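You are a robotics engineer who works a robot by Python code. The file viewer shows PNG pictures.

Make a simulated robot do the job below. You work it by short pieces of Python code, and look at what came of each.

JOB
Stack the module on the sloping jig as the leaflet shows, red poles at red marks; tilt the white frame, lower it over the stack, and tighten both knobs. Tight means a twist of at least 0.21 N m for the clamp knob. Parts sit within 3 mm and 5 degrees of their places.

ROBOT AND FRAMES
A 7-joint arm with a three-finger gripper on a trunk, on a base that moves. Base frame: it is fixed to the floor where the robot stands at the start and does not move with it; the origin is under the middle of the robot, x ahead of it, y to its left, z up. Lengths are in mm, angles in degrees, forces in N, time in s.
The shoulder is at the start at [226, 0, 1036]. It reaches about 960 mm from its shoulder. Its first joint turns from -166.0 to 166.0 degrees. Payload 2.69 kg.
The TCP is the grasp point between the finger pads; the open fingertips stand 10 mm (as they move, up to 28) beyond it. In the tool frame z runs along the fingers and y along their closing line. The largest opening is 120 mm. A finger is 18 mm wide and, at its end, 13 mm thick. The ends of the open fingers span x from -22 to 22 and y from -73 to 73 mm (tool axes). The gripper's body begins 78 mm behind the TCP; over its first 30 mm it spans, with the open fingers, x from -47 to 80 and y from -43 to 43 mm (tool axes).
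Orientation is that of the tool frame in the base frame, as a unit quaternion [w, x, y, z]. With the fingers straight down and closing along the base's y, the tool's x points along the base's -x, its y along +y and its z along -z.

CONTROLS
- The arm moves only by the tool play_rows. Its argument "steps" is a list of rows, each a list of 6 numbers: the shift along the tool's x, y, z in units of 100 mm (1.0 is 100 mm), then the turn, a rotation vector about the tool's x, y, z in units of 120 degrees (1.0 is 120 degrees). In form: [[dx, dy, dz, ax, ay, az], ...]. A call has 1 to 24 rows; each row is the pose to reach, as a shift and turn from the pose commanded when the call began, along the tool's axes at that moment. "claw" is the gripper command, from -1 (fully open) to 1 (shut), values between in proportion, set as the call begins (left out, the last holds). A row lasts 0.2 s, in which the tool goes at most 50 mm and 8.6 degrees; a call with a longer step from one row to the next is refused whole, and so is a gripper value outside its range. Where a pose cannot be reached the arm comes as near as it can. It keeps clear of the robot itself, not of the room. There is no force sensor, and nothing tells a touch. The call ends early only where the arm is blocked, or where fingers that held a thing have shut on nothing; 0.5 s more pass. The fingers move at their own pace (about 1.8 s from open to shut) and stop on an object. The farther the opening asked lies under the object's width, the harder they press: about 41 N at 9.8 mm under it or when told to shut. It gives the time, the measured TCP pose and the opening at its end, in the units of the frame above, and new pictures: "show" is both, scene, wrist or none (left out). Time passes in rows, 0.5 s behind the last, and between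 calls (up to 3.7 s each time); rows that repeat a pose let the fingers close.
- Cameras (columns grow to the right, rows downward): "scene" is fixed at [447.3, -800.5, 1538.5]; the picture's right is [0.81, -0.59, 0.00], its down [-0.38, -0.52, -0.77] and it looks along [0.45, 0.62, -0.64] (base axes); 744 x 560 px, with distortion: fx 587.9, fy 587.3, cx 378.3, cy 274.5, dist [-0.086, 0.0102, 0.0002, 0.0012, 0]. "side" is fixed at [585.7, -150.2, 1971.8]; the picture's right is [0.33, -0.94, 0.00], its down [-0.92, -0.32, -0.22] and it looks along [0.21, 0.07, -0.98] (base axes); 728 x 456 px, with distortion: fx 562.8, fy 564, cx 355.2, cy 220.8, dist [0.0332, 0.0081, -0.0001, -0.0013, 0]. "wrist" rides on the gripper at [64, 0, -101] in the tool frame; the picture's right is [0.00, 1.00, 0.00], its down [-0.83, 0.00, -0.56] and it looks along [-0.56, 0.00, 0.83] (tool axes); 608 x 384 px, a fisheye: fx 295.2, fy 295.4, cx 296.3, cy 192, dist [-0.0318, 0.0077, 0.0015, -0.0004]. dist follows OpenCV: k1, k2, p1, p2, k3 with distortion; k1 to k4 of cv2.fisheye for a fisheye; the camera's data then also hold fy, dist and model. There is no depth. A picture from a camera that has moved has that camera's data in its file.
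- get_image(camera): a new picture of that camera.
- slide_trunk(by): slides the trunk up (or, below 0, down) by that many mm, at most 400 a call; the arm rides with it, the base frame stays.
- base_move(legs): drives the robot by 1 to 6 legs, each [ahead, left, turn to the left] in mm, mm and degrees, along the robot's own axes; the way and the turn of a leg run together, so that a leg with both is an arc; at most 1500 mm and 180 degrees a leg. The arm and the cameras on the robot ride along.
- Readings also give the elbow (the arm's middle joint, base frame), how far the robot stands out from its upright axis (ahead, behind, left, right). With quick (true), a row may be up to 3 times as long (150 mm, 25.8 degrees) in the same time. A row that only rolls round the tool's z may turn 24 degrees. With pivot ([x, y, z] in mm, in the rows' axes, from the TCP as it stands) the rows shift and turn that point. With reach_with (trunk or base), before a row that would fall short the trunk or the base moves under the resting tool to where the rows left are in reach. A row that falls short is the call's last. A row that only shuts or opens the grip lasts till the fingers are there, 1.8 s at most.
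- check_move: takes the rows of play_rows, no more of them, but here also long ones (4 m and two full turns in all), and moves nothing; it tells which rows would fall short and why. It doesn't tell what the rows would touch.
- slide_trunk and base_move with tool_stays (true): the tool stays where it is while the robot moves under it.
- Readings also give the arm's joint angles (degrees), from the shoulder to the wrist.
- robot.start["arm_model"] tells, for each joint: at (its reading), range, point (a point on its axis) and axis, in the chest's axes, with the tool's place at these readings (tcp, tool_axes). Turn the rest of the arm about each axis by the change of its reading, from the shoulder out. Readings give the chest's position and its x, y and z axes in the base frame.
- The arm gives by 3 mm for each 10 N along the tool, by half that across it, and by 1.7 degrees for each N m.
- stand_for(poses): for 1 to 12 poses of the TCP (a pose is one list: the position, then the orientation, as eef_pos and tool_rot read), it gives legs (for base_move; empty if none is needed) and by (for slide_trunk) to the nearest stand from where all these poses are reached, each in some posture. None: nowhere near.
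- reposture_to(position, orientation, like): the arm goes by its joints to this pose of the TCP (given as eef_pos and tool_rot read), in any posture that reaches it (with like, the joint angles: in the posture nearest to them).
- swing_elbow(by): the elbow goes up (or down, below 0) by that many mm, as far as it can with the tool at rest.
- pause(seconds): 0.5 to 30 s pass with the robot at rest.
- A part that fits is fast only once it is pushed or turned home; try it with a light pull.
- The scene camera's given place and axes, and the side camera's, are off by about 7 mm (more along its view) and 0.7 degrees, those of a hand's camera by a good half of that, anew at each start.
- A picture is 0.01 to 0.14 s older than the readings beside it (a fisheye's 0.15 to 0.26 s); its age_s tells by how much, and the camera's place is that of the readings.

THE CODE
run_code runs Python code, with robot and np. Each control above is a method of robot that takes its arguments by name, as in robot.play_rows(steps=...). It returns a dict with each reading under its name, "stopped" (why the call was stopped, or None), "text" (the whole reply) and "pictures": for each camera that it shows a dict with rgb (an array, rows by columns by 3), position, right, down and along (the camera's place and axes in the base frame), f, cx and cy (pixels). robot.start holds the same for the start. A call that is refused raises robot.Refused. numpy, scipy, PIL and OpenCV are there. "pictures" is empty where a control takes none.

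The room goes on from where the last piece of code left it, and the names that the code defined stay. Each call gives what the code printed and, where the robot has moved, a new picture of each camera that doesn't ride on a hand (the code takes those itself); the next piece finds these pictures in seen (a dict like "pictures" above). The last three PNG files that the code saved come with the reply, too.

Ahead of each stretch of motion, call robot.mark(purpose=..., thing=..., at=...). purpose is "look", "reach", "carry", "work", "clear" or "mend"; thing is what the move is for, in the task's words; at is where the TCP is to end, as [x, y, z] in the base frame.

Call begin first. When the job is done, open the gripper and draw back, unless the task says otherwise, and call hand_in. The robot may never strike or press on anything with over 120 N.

Request:
begin()

```text
The code runs in /workdir/runs/start0.
t: 0.0
eef_pos: [480.6, -346.0, 1102.6]
tool_rot: [0.001, -0.001, 1.0, 0.0]
opening: 120.0
joint angles: [-0.9, 112.0, 62.1, 98.0, -117.8, -112.2, -108.2]
elbow: [554.0, -25.7, 1188.4]
trunk travel left (down, up): [-613.0, 0.0]
robot x, y, heading: [3.0, 1.3, 0.1]
stands out: [625.0, 306.0, 306.0, 428.0]
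chest position: [125.6, 1.2, 1036.2]
chest axes: [[1.0, 0.0, 0.0], [0.0, 1.0, 0.0], [0.0, 0.0, 1.0]]
at 0 s; pictures: scene, side
```

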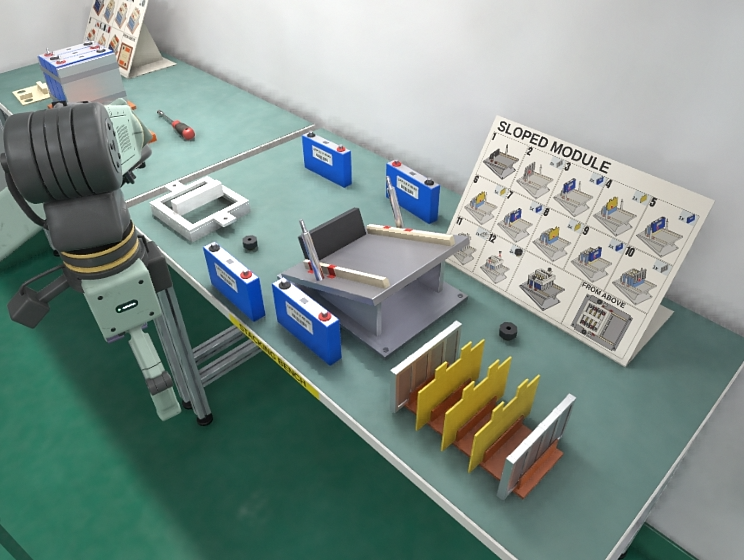

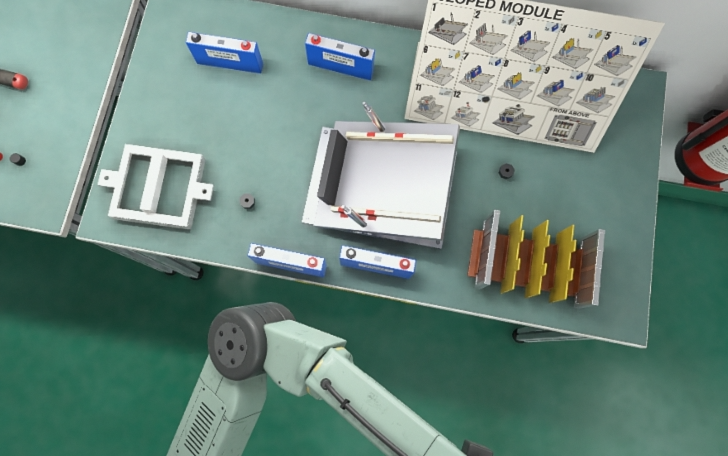

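```python
import cv2, json
from PIL import Image
print(robot.start.keys())
print(robot.start['text'])
print(robot.start['arm_model'])
for k,v in robot.start['pictures'].items():
    print(k,{a:b for a,b in v.items() if a!='rgb'})
def crop(p,x0,y0,x1,y1,s,name,interp=cv2.INTER_CUBIC):
    im=p['rgb'] if isinstance(p,dict) else p
    c=cv2.resize(np.ascontiguousarray(im[y0:y1,x0:x1]),None,fx=s,fy=s,interpolation=interp)
    Image.fromarray(c).save(name)
S0=robot.start['pictures']['scene'];D0=robot.start['pictures']['side']
crop(S0,440,105,720,375,4,'a.png')
crop(D0,395,0,675,160,5,'b.png')
W0=robot.get_image(camera='wrist')['pictures']['wrist']
print({a:b for a,b in W0.items() if a!='rgb'})
crop(W0,0,0,608,384,2,'c.png')
```

```text
dict_keys(['stopped', 'text', 't', 'eef_pos', 'tool_rot', 'opening', 'joint angles', 'elbow', 'trunk travel left (down, up)', 'robot x, y, heading', 'stands out', 'chest position', 'chest axes', 'pictures', 'arm_model'])
t: 0.0
eef_pos: [480.6, -346.0, 1102.6]
tool_rot: [0.001, -0.001, 1.0, 0.0]
opening: 120.0
joint angles: [-0.9, 112.0, 62.1, 98.0, -117.8, -112.2, -108.2]
elbow: [554.0, -25.7, 1188.4]
trunk travel left (down, up): [-613.0, 0.0]
robot x, y, heading: [3.0, 1.3, 0.1]
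stands out: [625.0, 306.0, 306.0, 428.0]
chest position: [125.6, 1.2, 1036.2]
chest axes: [[1.0, 0.0, 0.0], [0.0, 1.0, 0.0], [0.0, 0.0, 1.0]]
{'at': [-0.85, 112.05, 62.14, 98.01, -117.81, -112.16, -108.2], 'range': [[-164.0, 164.0], [-66.0, 124.0], [-147.0, 147.0], [2.0, 147.0], [-164.0, 164.0], [-115.0, 115.0], [-172.0, 172.0]], 'point': [[100.0, 0.0, 100.0], [100.0, 0.0, 0.0], [200.1, 1.5, 40.5], [427.9, -26.3, 150.4], [426.1, -131.6, 209.1], [355.1, -346.9, 301.3], [355.1, -346.9, 231.3]], 'axis': [[0.0, 0.0, -1.0], [0.0149, -0.9999, 0.0], [0.9268, 0.0138, 0.3754], [0.3388, -0.4624, -0.8194], [-0.2899, -0.8798, 0.3766], [-0.9498, 0.3129, 0.0], [0.0002, 0.0005, -1.0]], 'slides': [False, False, False, False, False, False, False], 'tcp': [355.2, -346.8, 65.9], 'tool_axes': [[-1.0, 0.0006, -0.0002], [0.0006, 1.0, 0.0005], [0.0002, 0.0005, -1.0]]}
scene {'position': array([ 447.3, -800.5, 1538.5]), 'right': array([ 0.8093, -0.5874,  0.    ]), 'down': array([-0.378 , -0.5209, -0.7654]), 'along': array([ 0.4496,  0.6194, -0.6436]), 'f': 587.9, 'cx': 378.3, 'cy': 274.5, 'fy': 587.3, 'dist': array([-0.086 ,  0.0102,  0.0002,  0.0012,  0.    ]), 'model': 'radial', 'age_s': 0.11}
wrist {'position': array([ 417.7, -346.9, 1203. ]), 'right': array([-0.0021,  1.    ,  0.0022]), 'down': array([8.312e-01, 6.000e-04, 5.560e-01]), 'along': array([ 0.556 ,  0.003 , -0.8312]), 'f': 295.2, 'cx': 296.3, 'cy': 192.0, 'fy': 295.4, 'dist': array([-0.0318,  0.0077,  0.0015, -0.0004]), 'model': 'fisheye', 'age_s': 0.202}
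side {'position': array([ 585.7, -150.2, 1971.8]), 'right': array([ 0.3275, -0.9449,  0.    ]), 'down': array([-0.9215, -0.3194, -0.221 ]), 'along': array([ 0.2088,  0.0724, -0.9753]), 'f': 562.8, 'cx': 355.2, 'cy': 220.8, 'fy': 564.0, 'dist': array([ 0.0332,  0.0081, -0.0001, -0.0013,  0.    ]), 'model': 'radial', 'age_s': 0.123}
{'position': array([ 417.7, -346.9, 1203. ]), 'right': array([-0.0021,  1.    ,  0.0022]), 'down': array([8.312e-01, 6.000e-04, 5.560e-01]), 'along': array([ 0.556 ,  0.003 , -0.8312]), 'f': 295.2, 'cx': 296.3, 'cy': 192.0, 'fy': 295.4, 'dist': array([-0.0318,  0.0077,  0.0015, -0.0004]), 'model': 'fisheye', 'age_s': 0.202}
at 0 s; pictures: a.png, b.png, c.png
```

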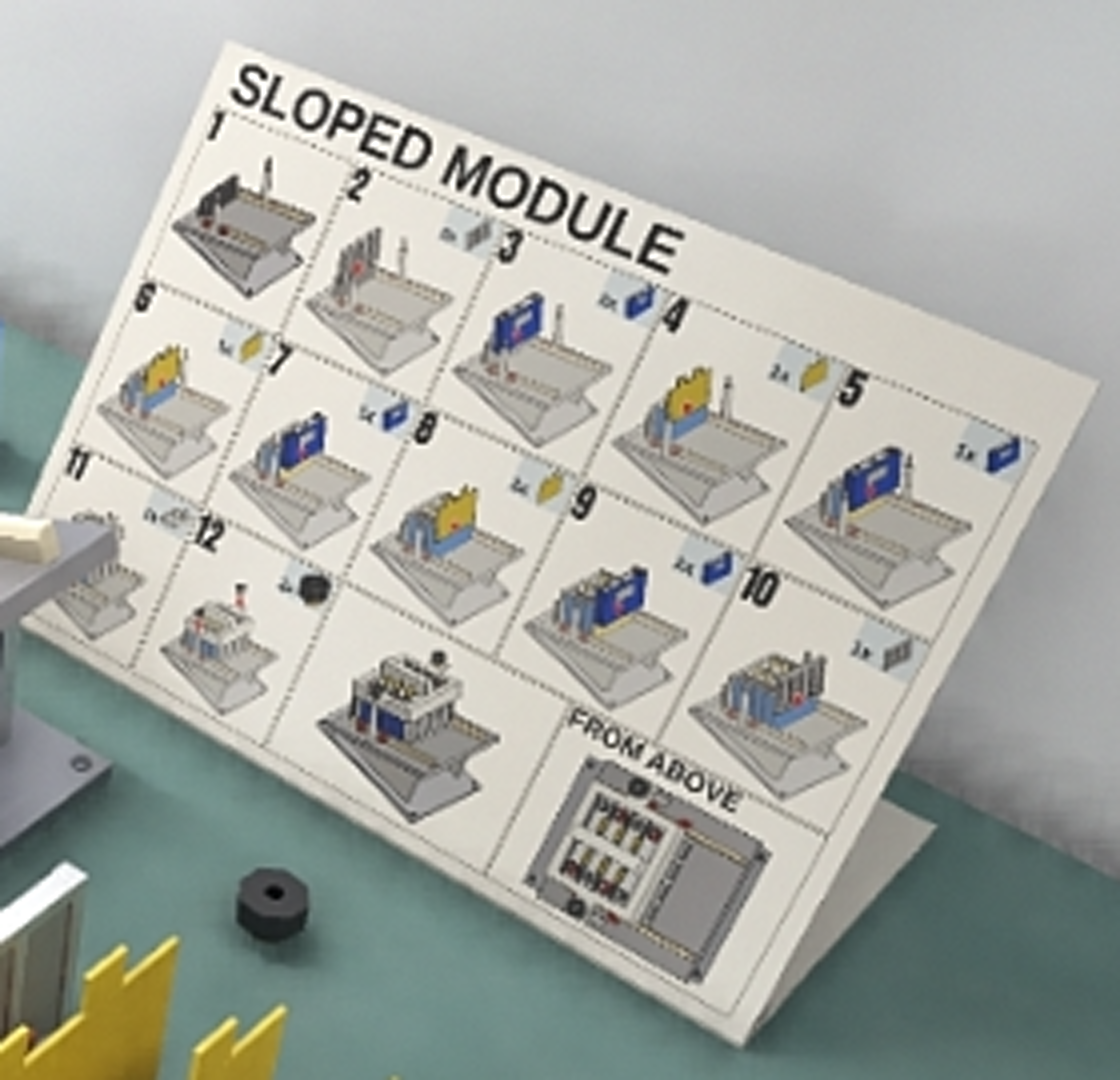

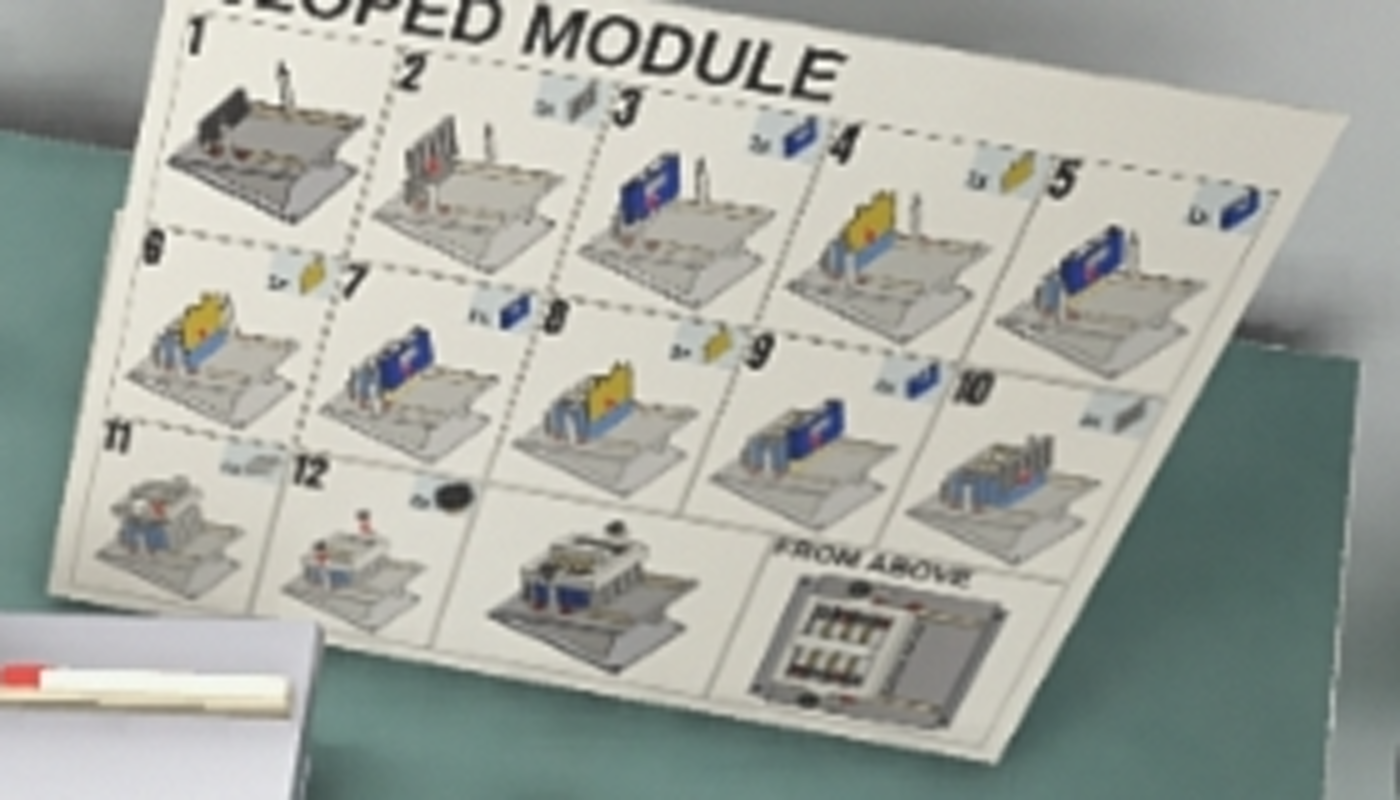

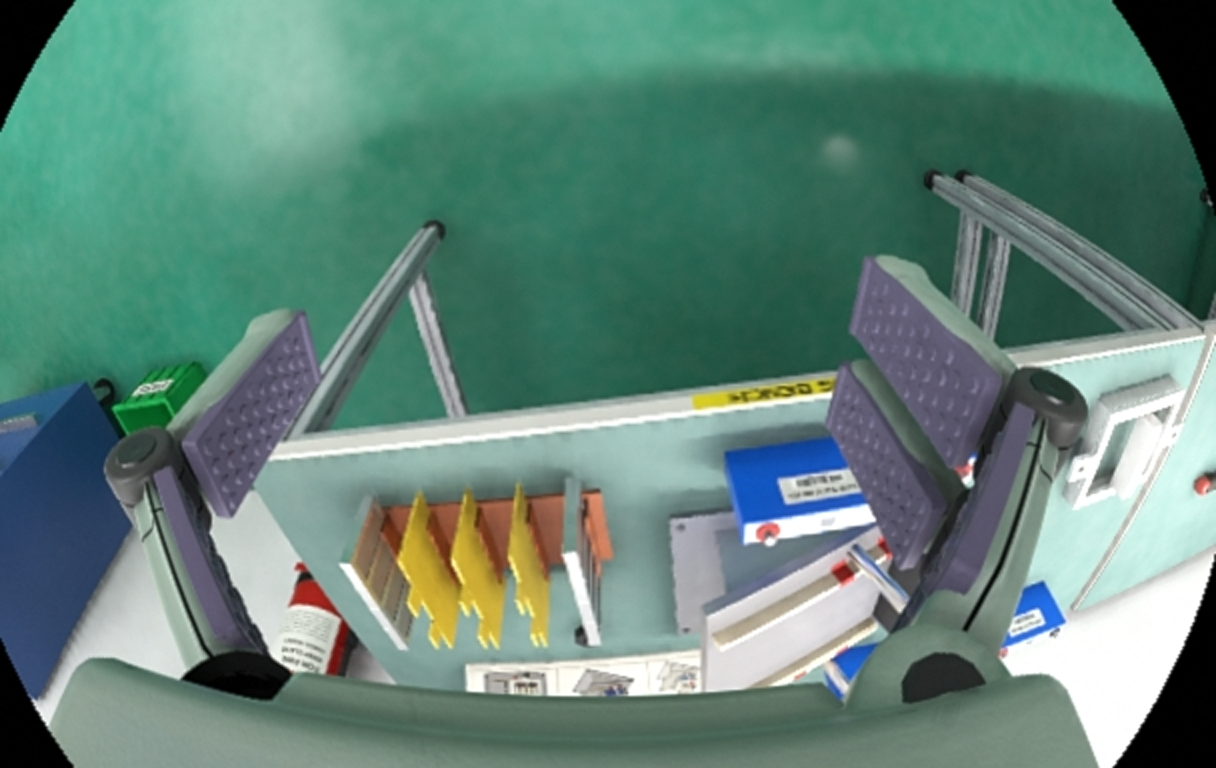

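```python
def avg(cam,n=8):
    ps=[robot.get_image(camera=cam)['pictures'][cam] for i in range(n)]
    p=dict(ps[-1]); p['rgb']=np.clip(np.mean([q['rgb'].astype(float) for q in ps],0)+.5,0,255).astype(np.uint8)
    return p
S0=avg('scene');D0=avg('side');W0=avg('wrist')
r=robot.get_image(camera='side');print(r['text'])
crop(S0,270,165,480,375,5,'a.png')
crop(D0,290,90,470,290,6,'b.png')
crop(S0,380,305,590,515,5,'c.png')
```

```text
taken
at 0 s; pictures: a.png, b.png, c.png
```

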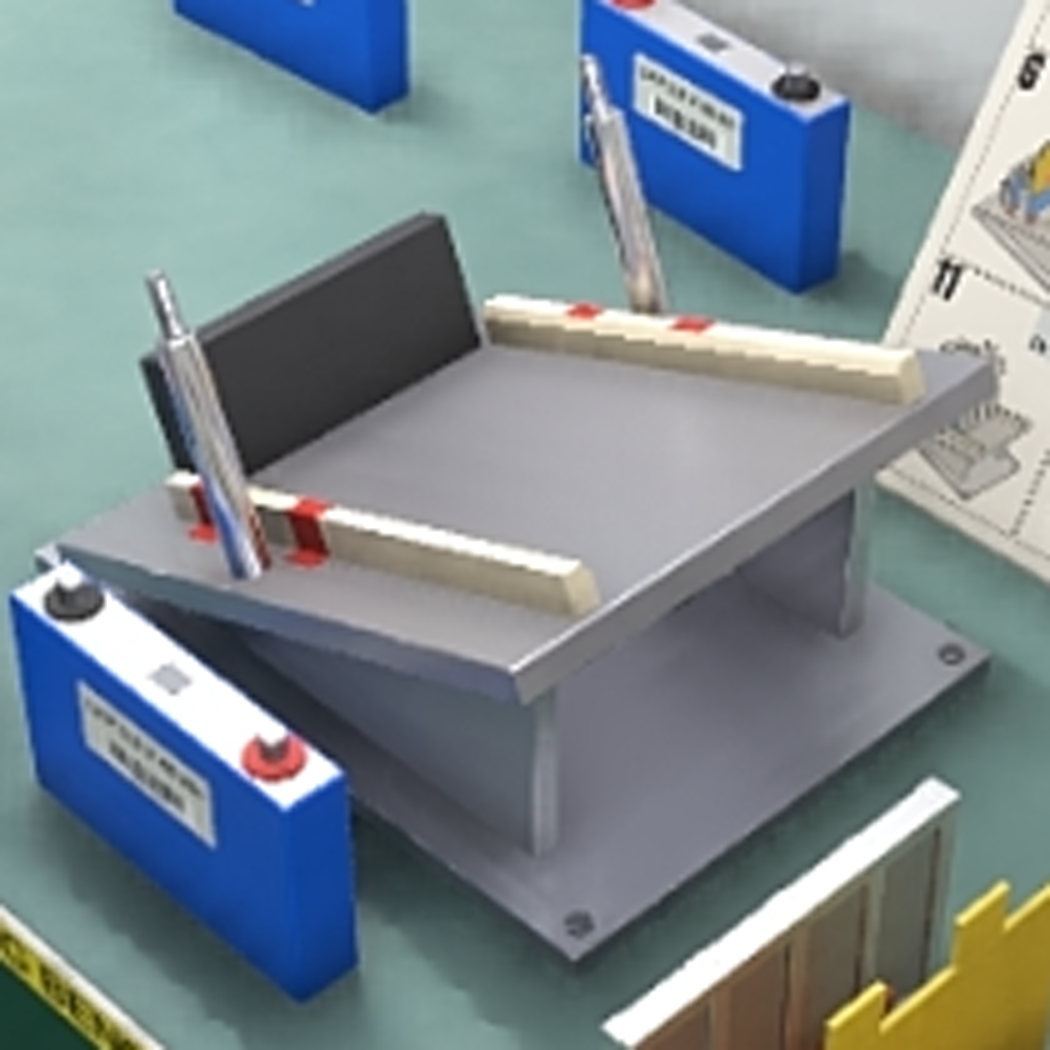

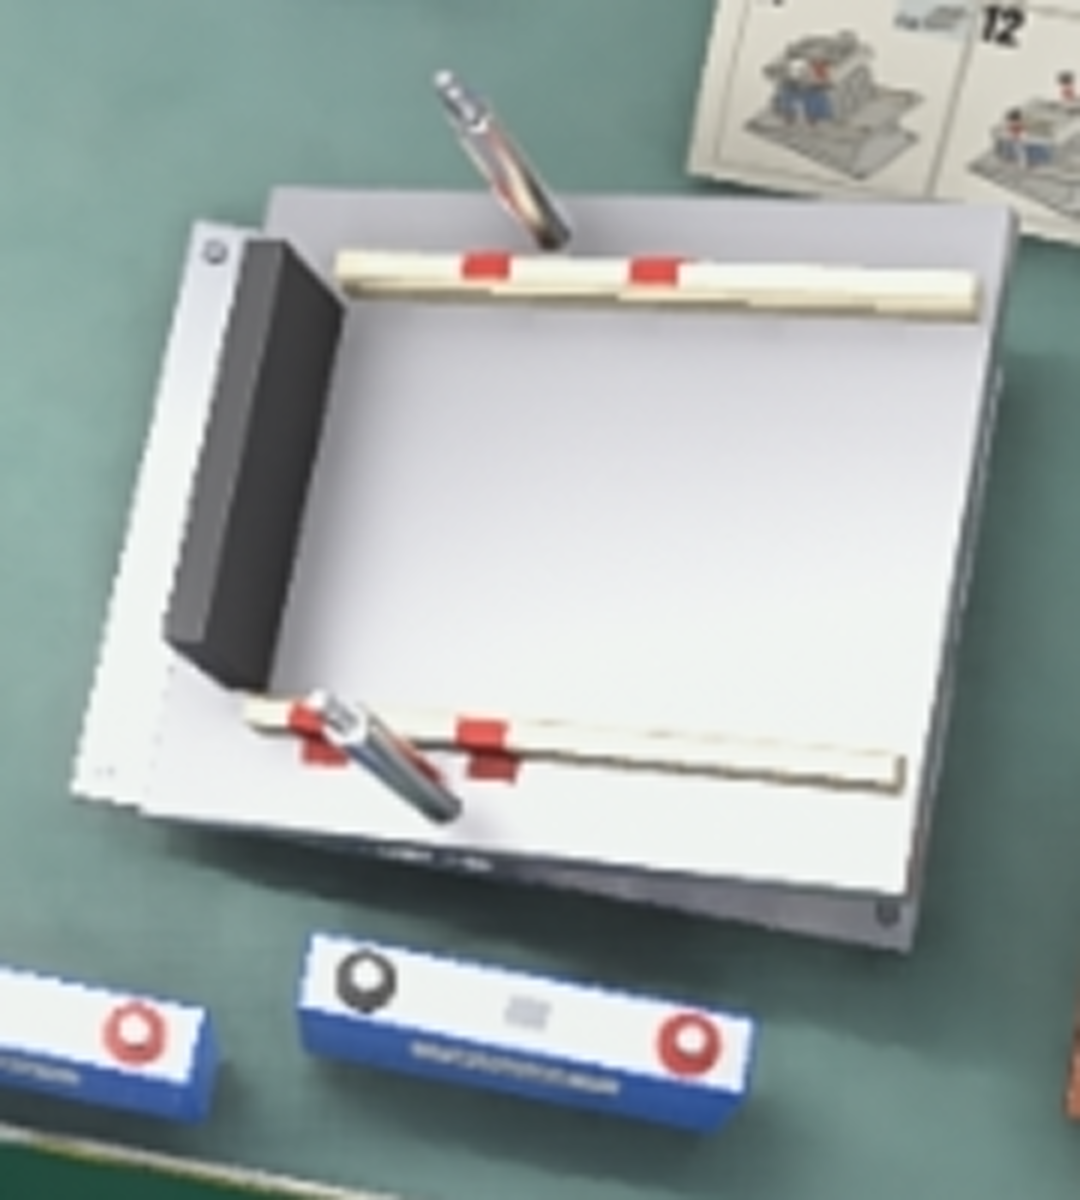

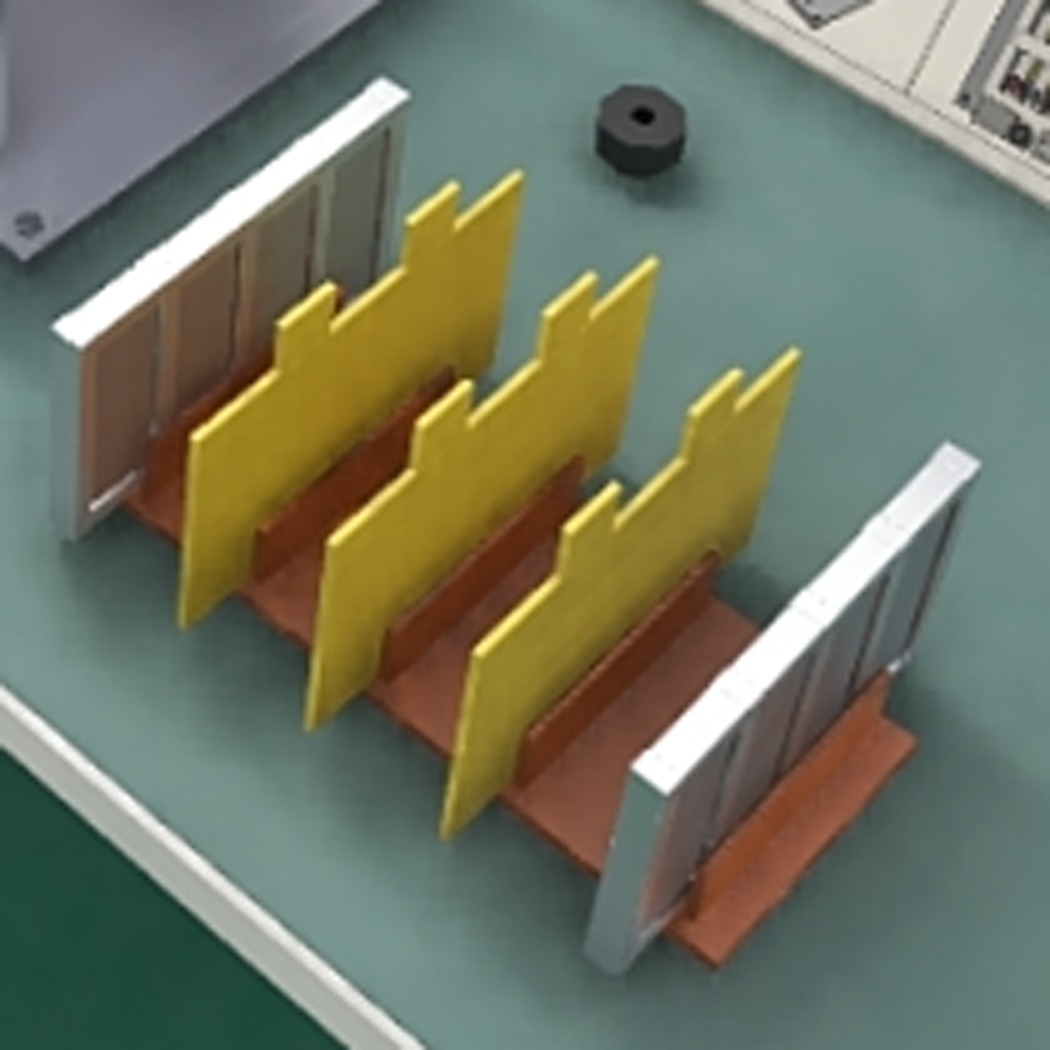

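```python
crop(S0,140,160,280,330,7,'a.png')
crop(D0,90,130,270,250,7,'b.png')
crop(D0,455,150,625,320,6,'c.png')
```

```text
at 0 s; pictures: a.png, b.png, c.png
```

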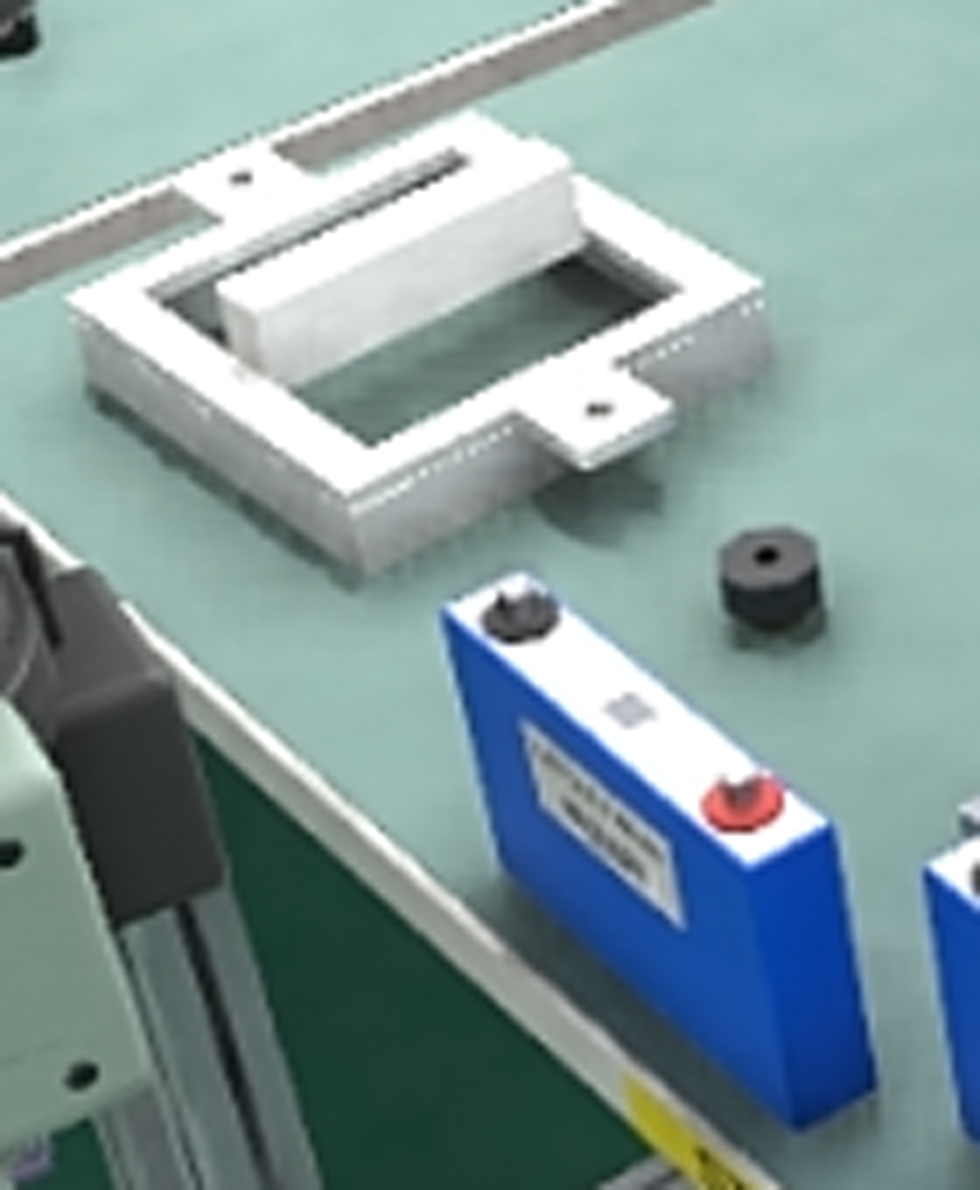

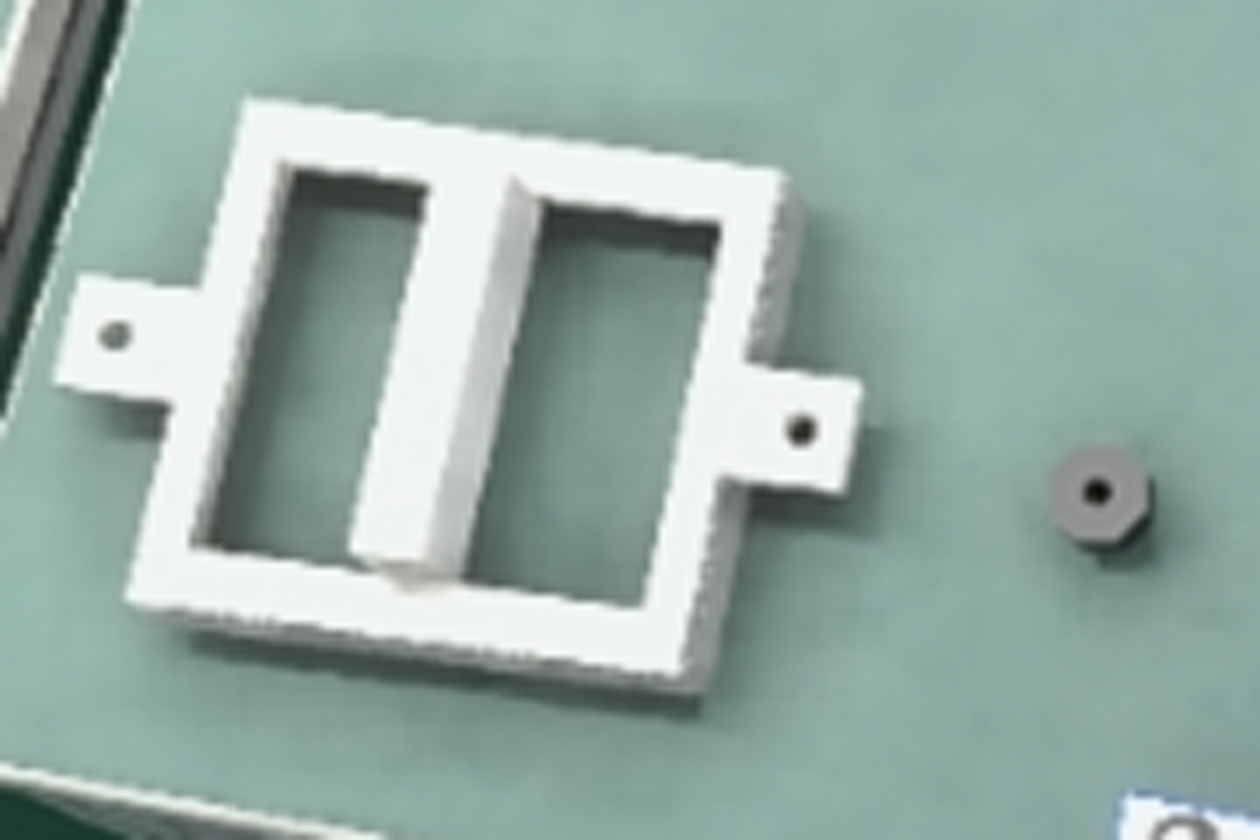

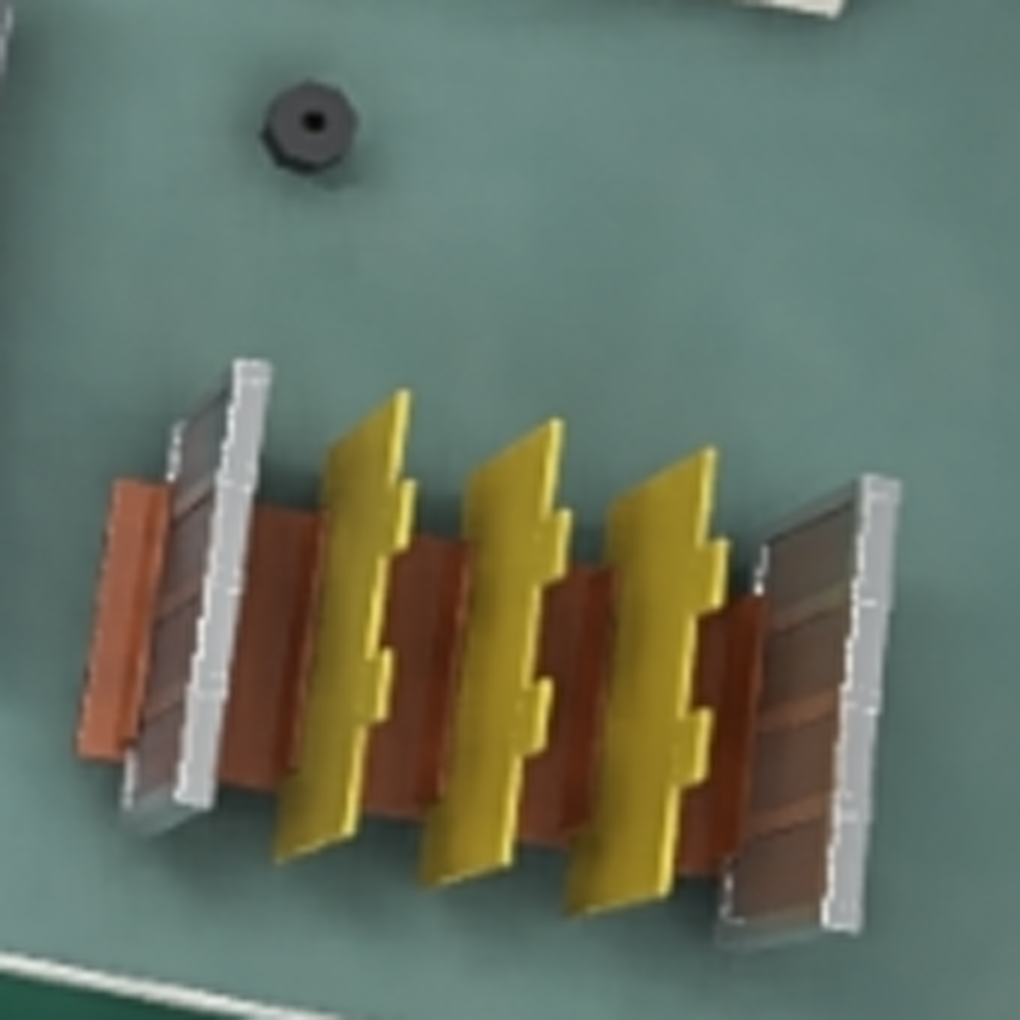

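```python
crop(S0,290,120,450,230,7,'a.png')
crop(D0,175,20,385,90,7,'b.png')
crop(D0,235,230,425,295,7,'c.png')
```

```text
at 0 s; pictures: a.png, b.png, c.png
```

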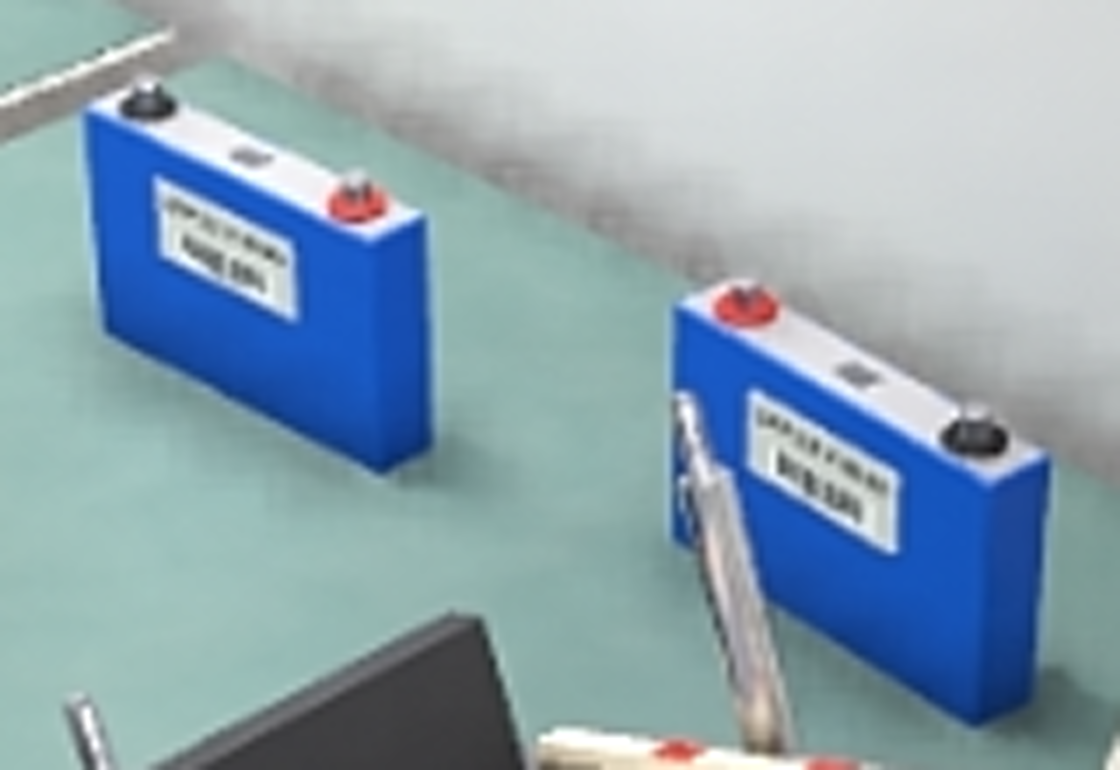

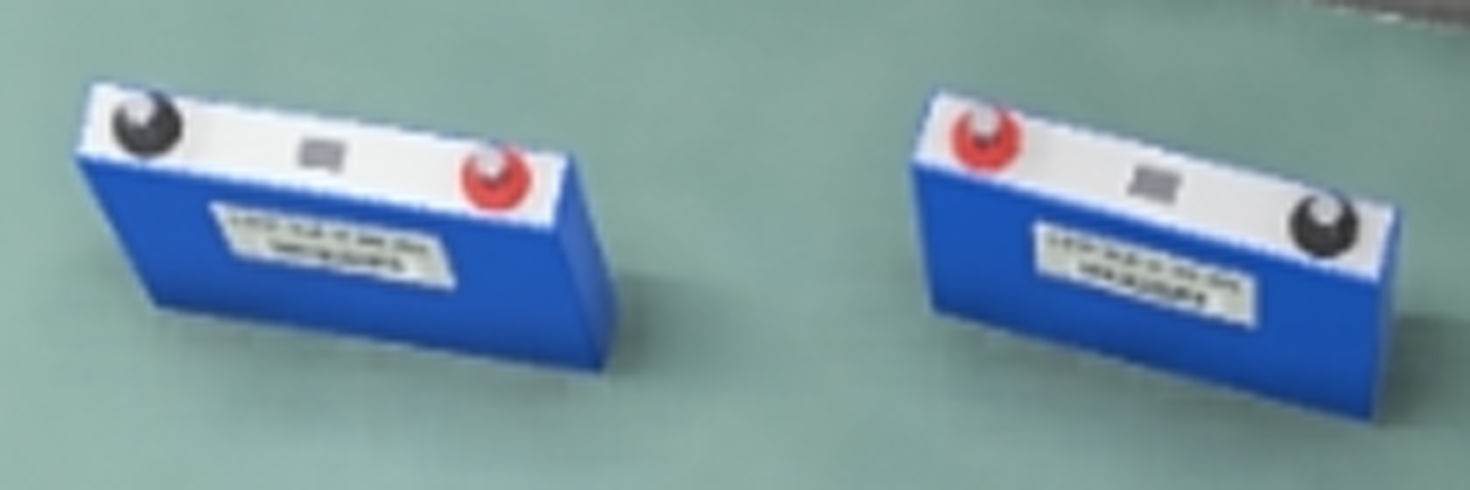

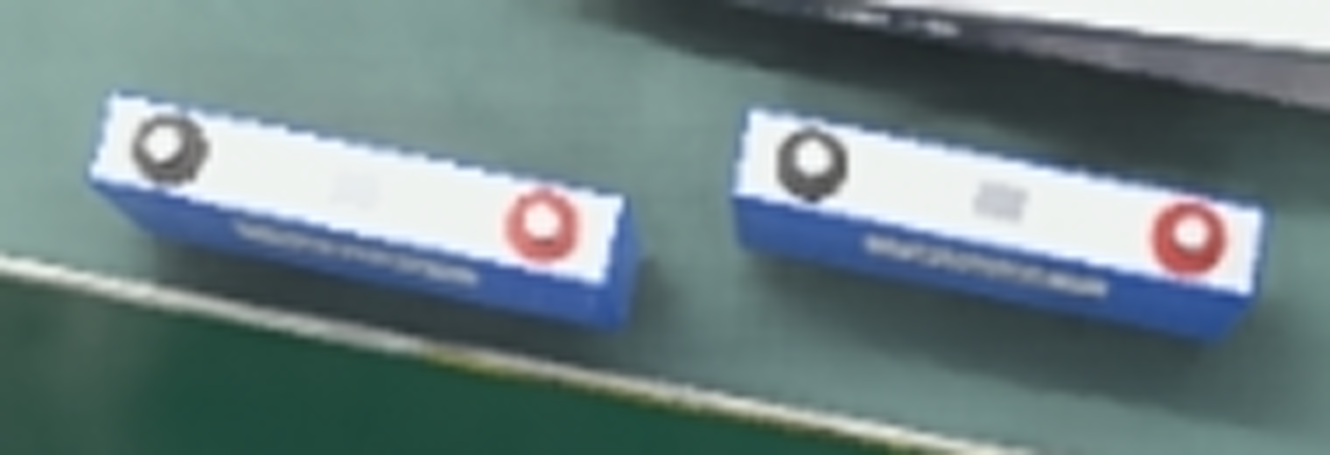

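```python
crop(S0,195,230,355,375,7,'a.png')
crop(S0,505,250,645,355,9,'b.png')
crop(D0,480,90,610,155,10,'c.png')
```

```text
at 0 s; pictures: a.png, b.png, c.png
```

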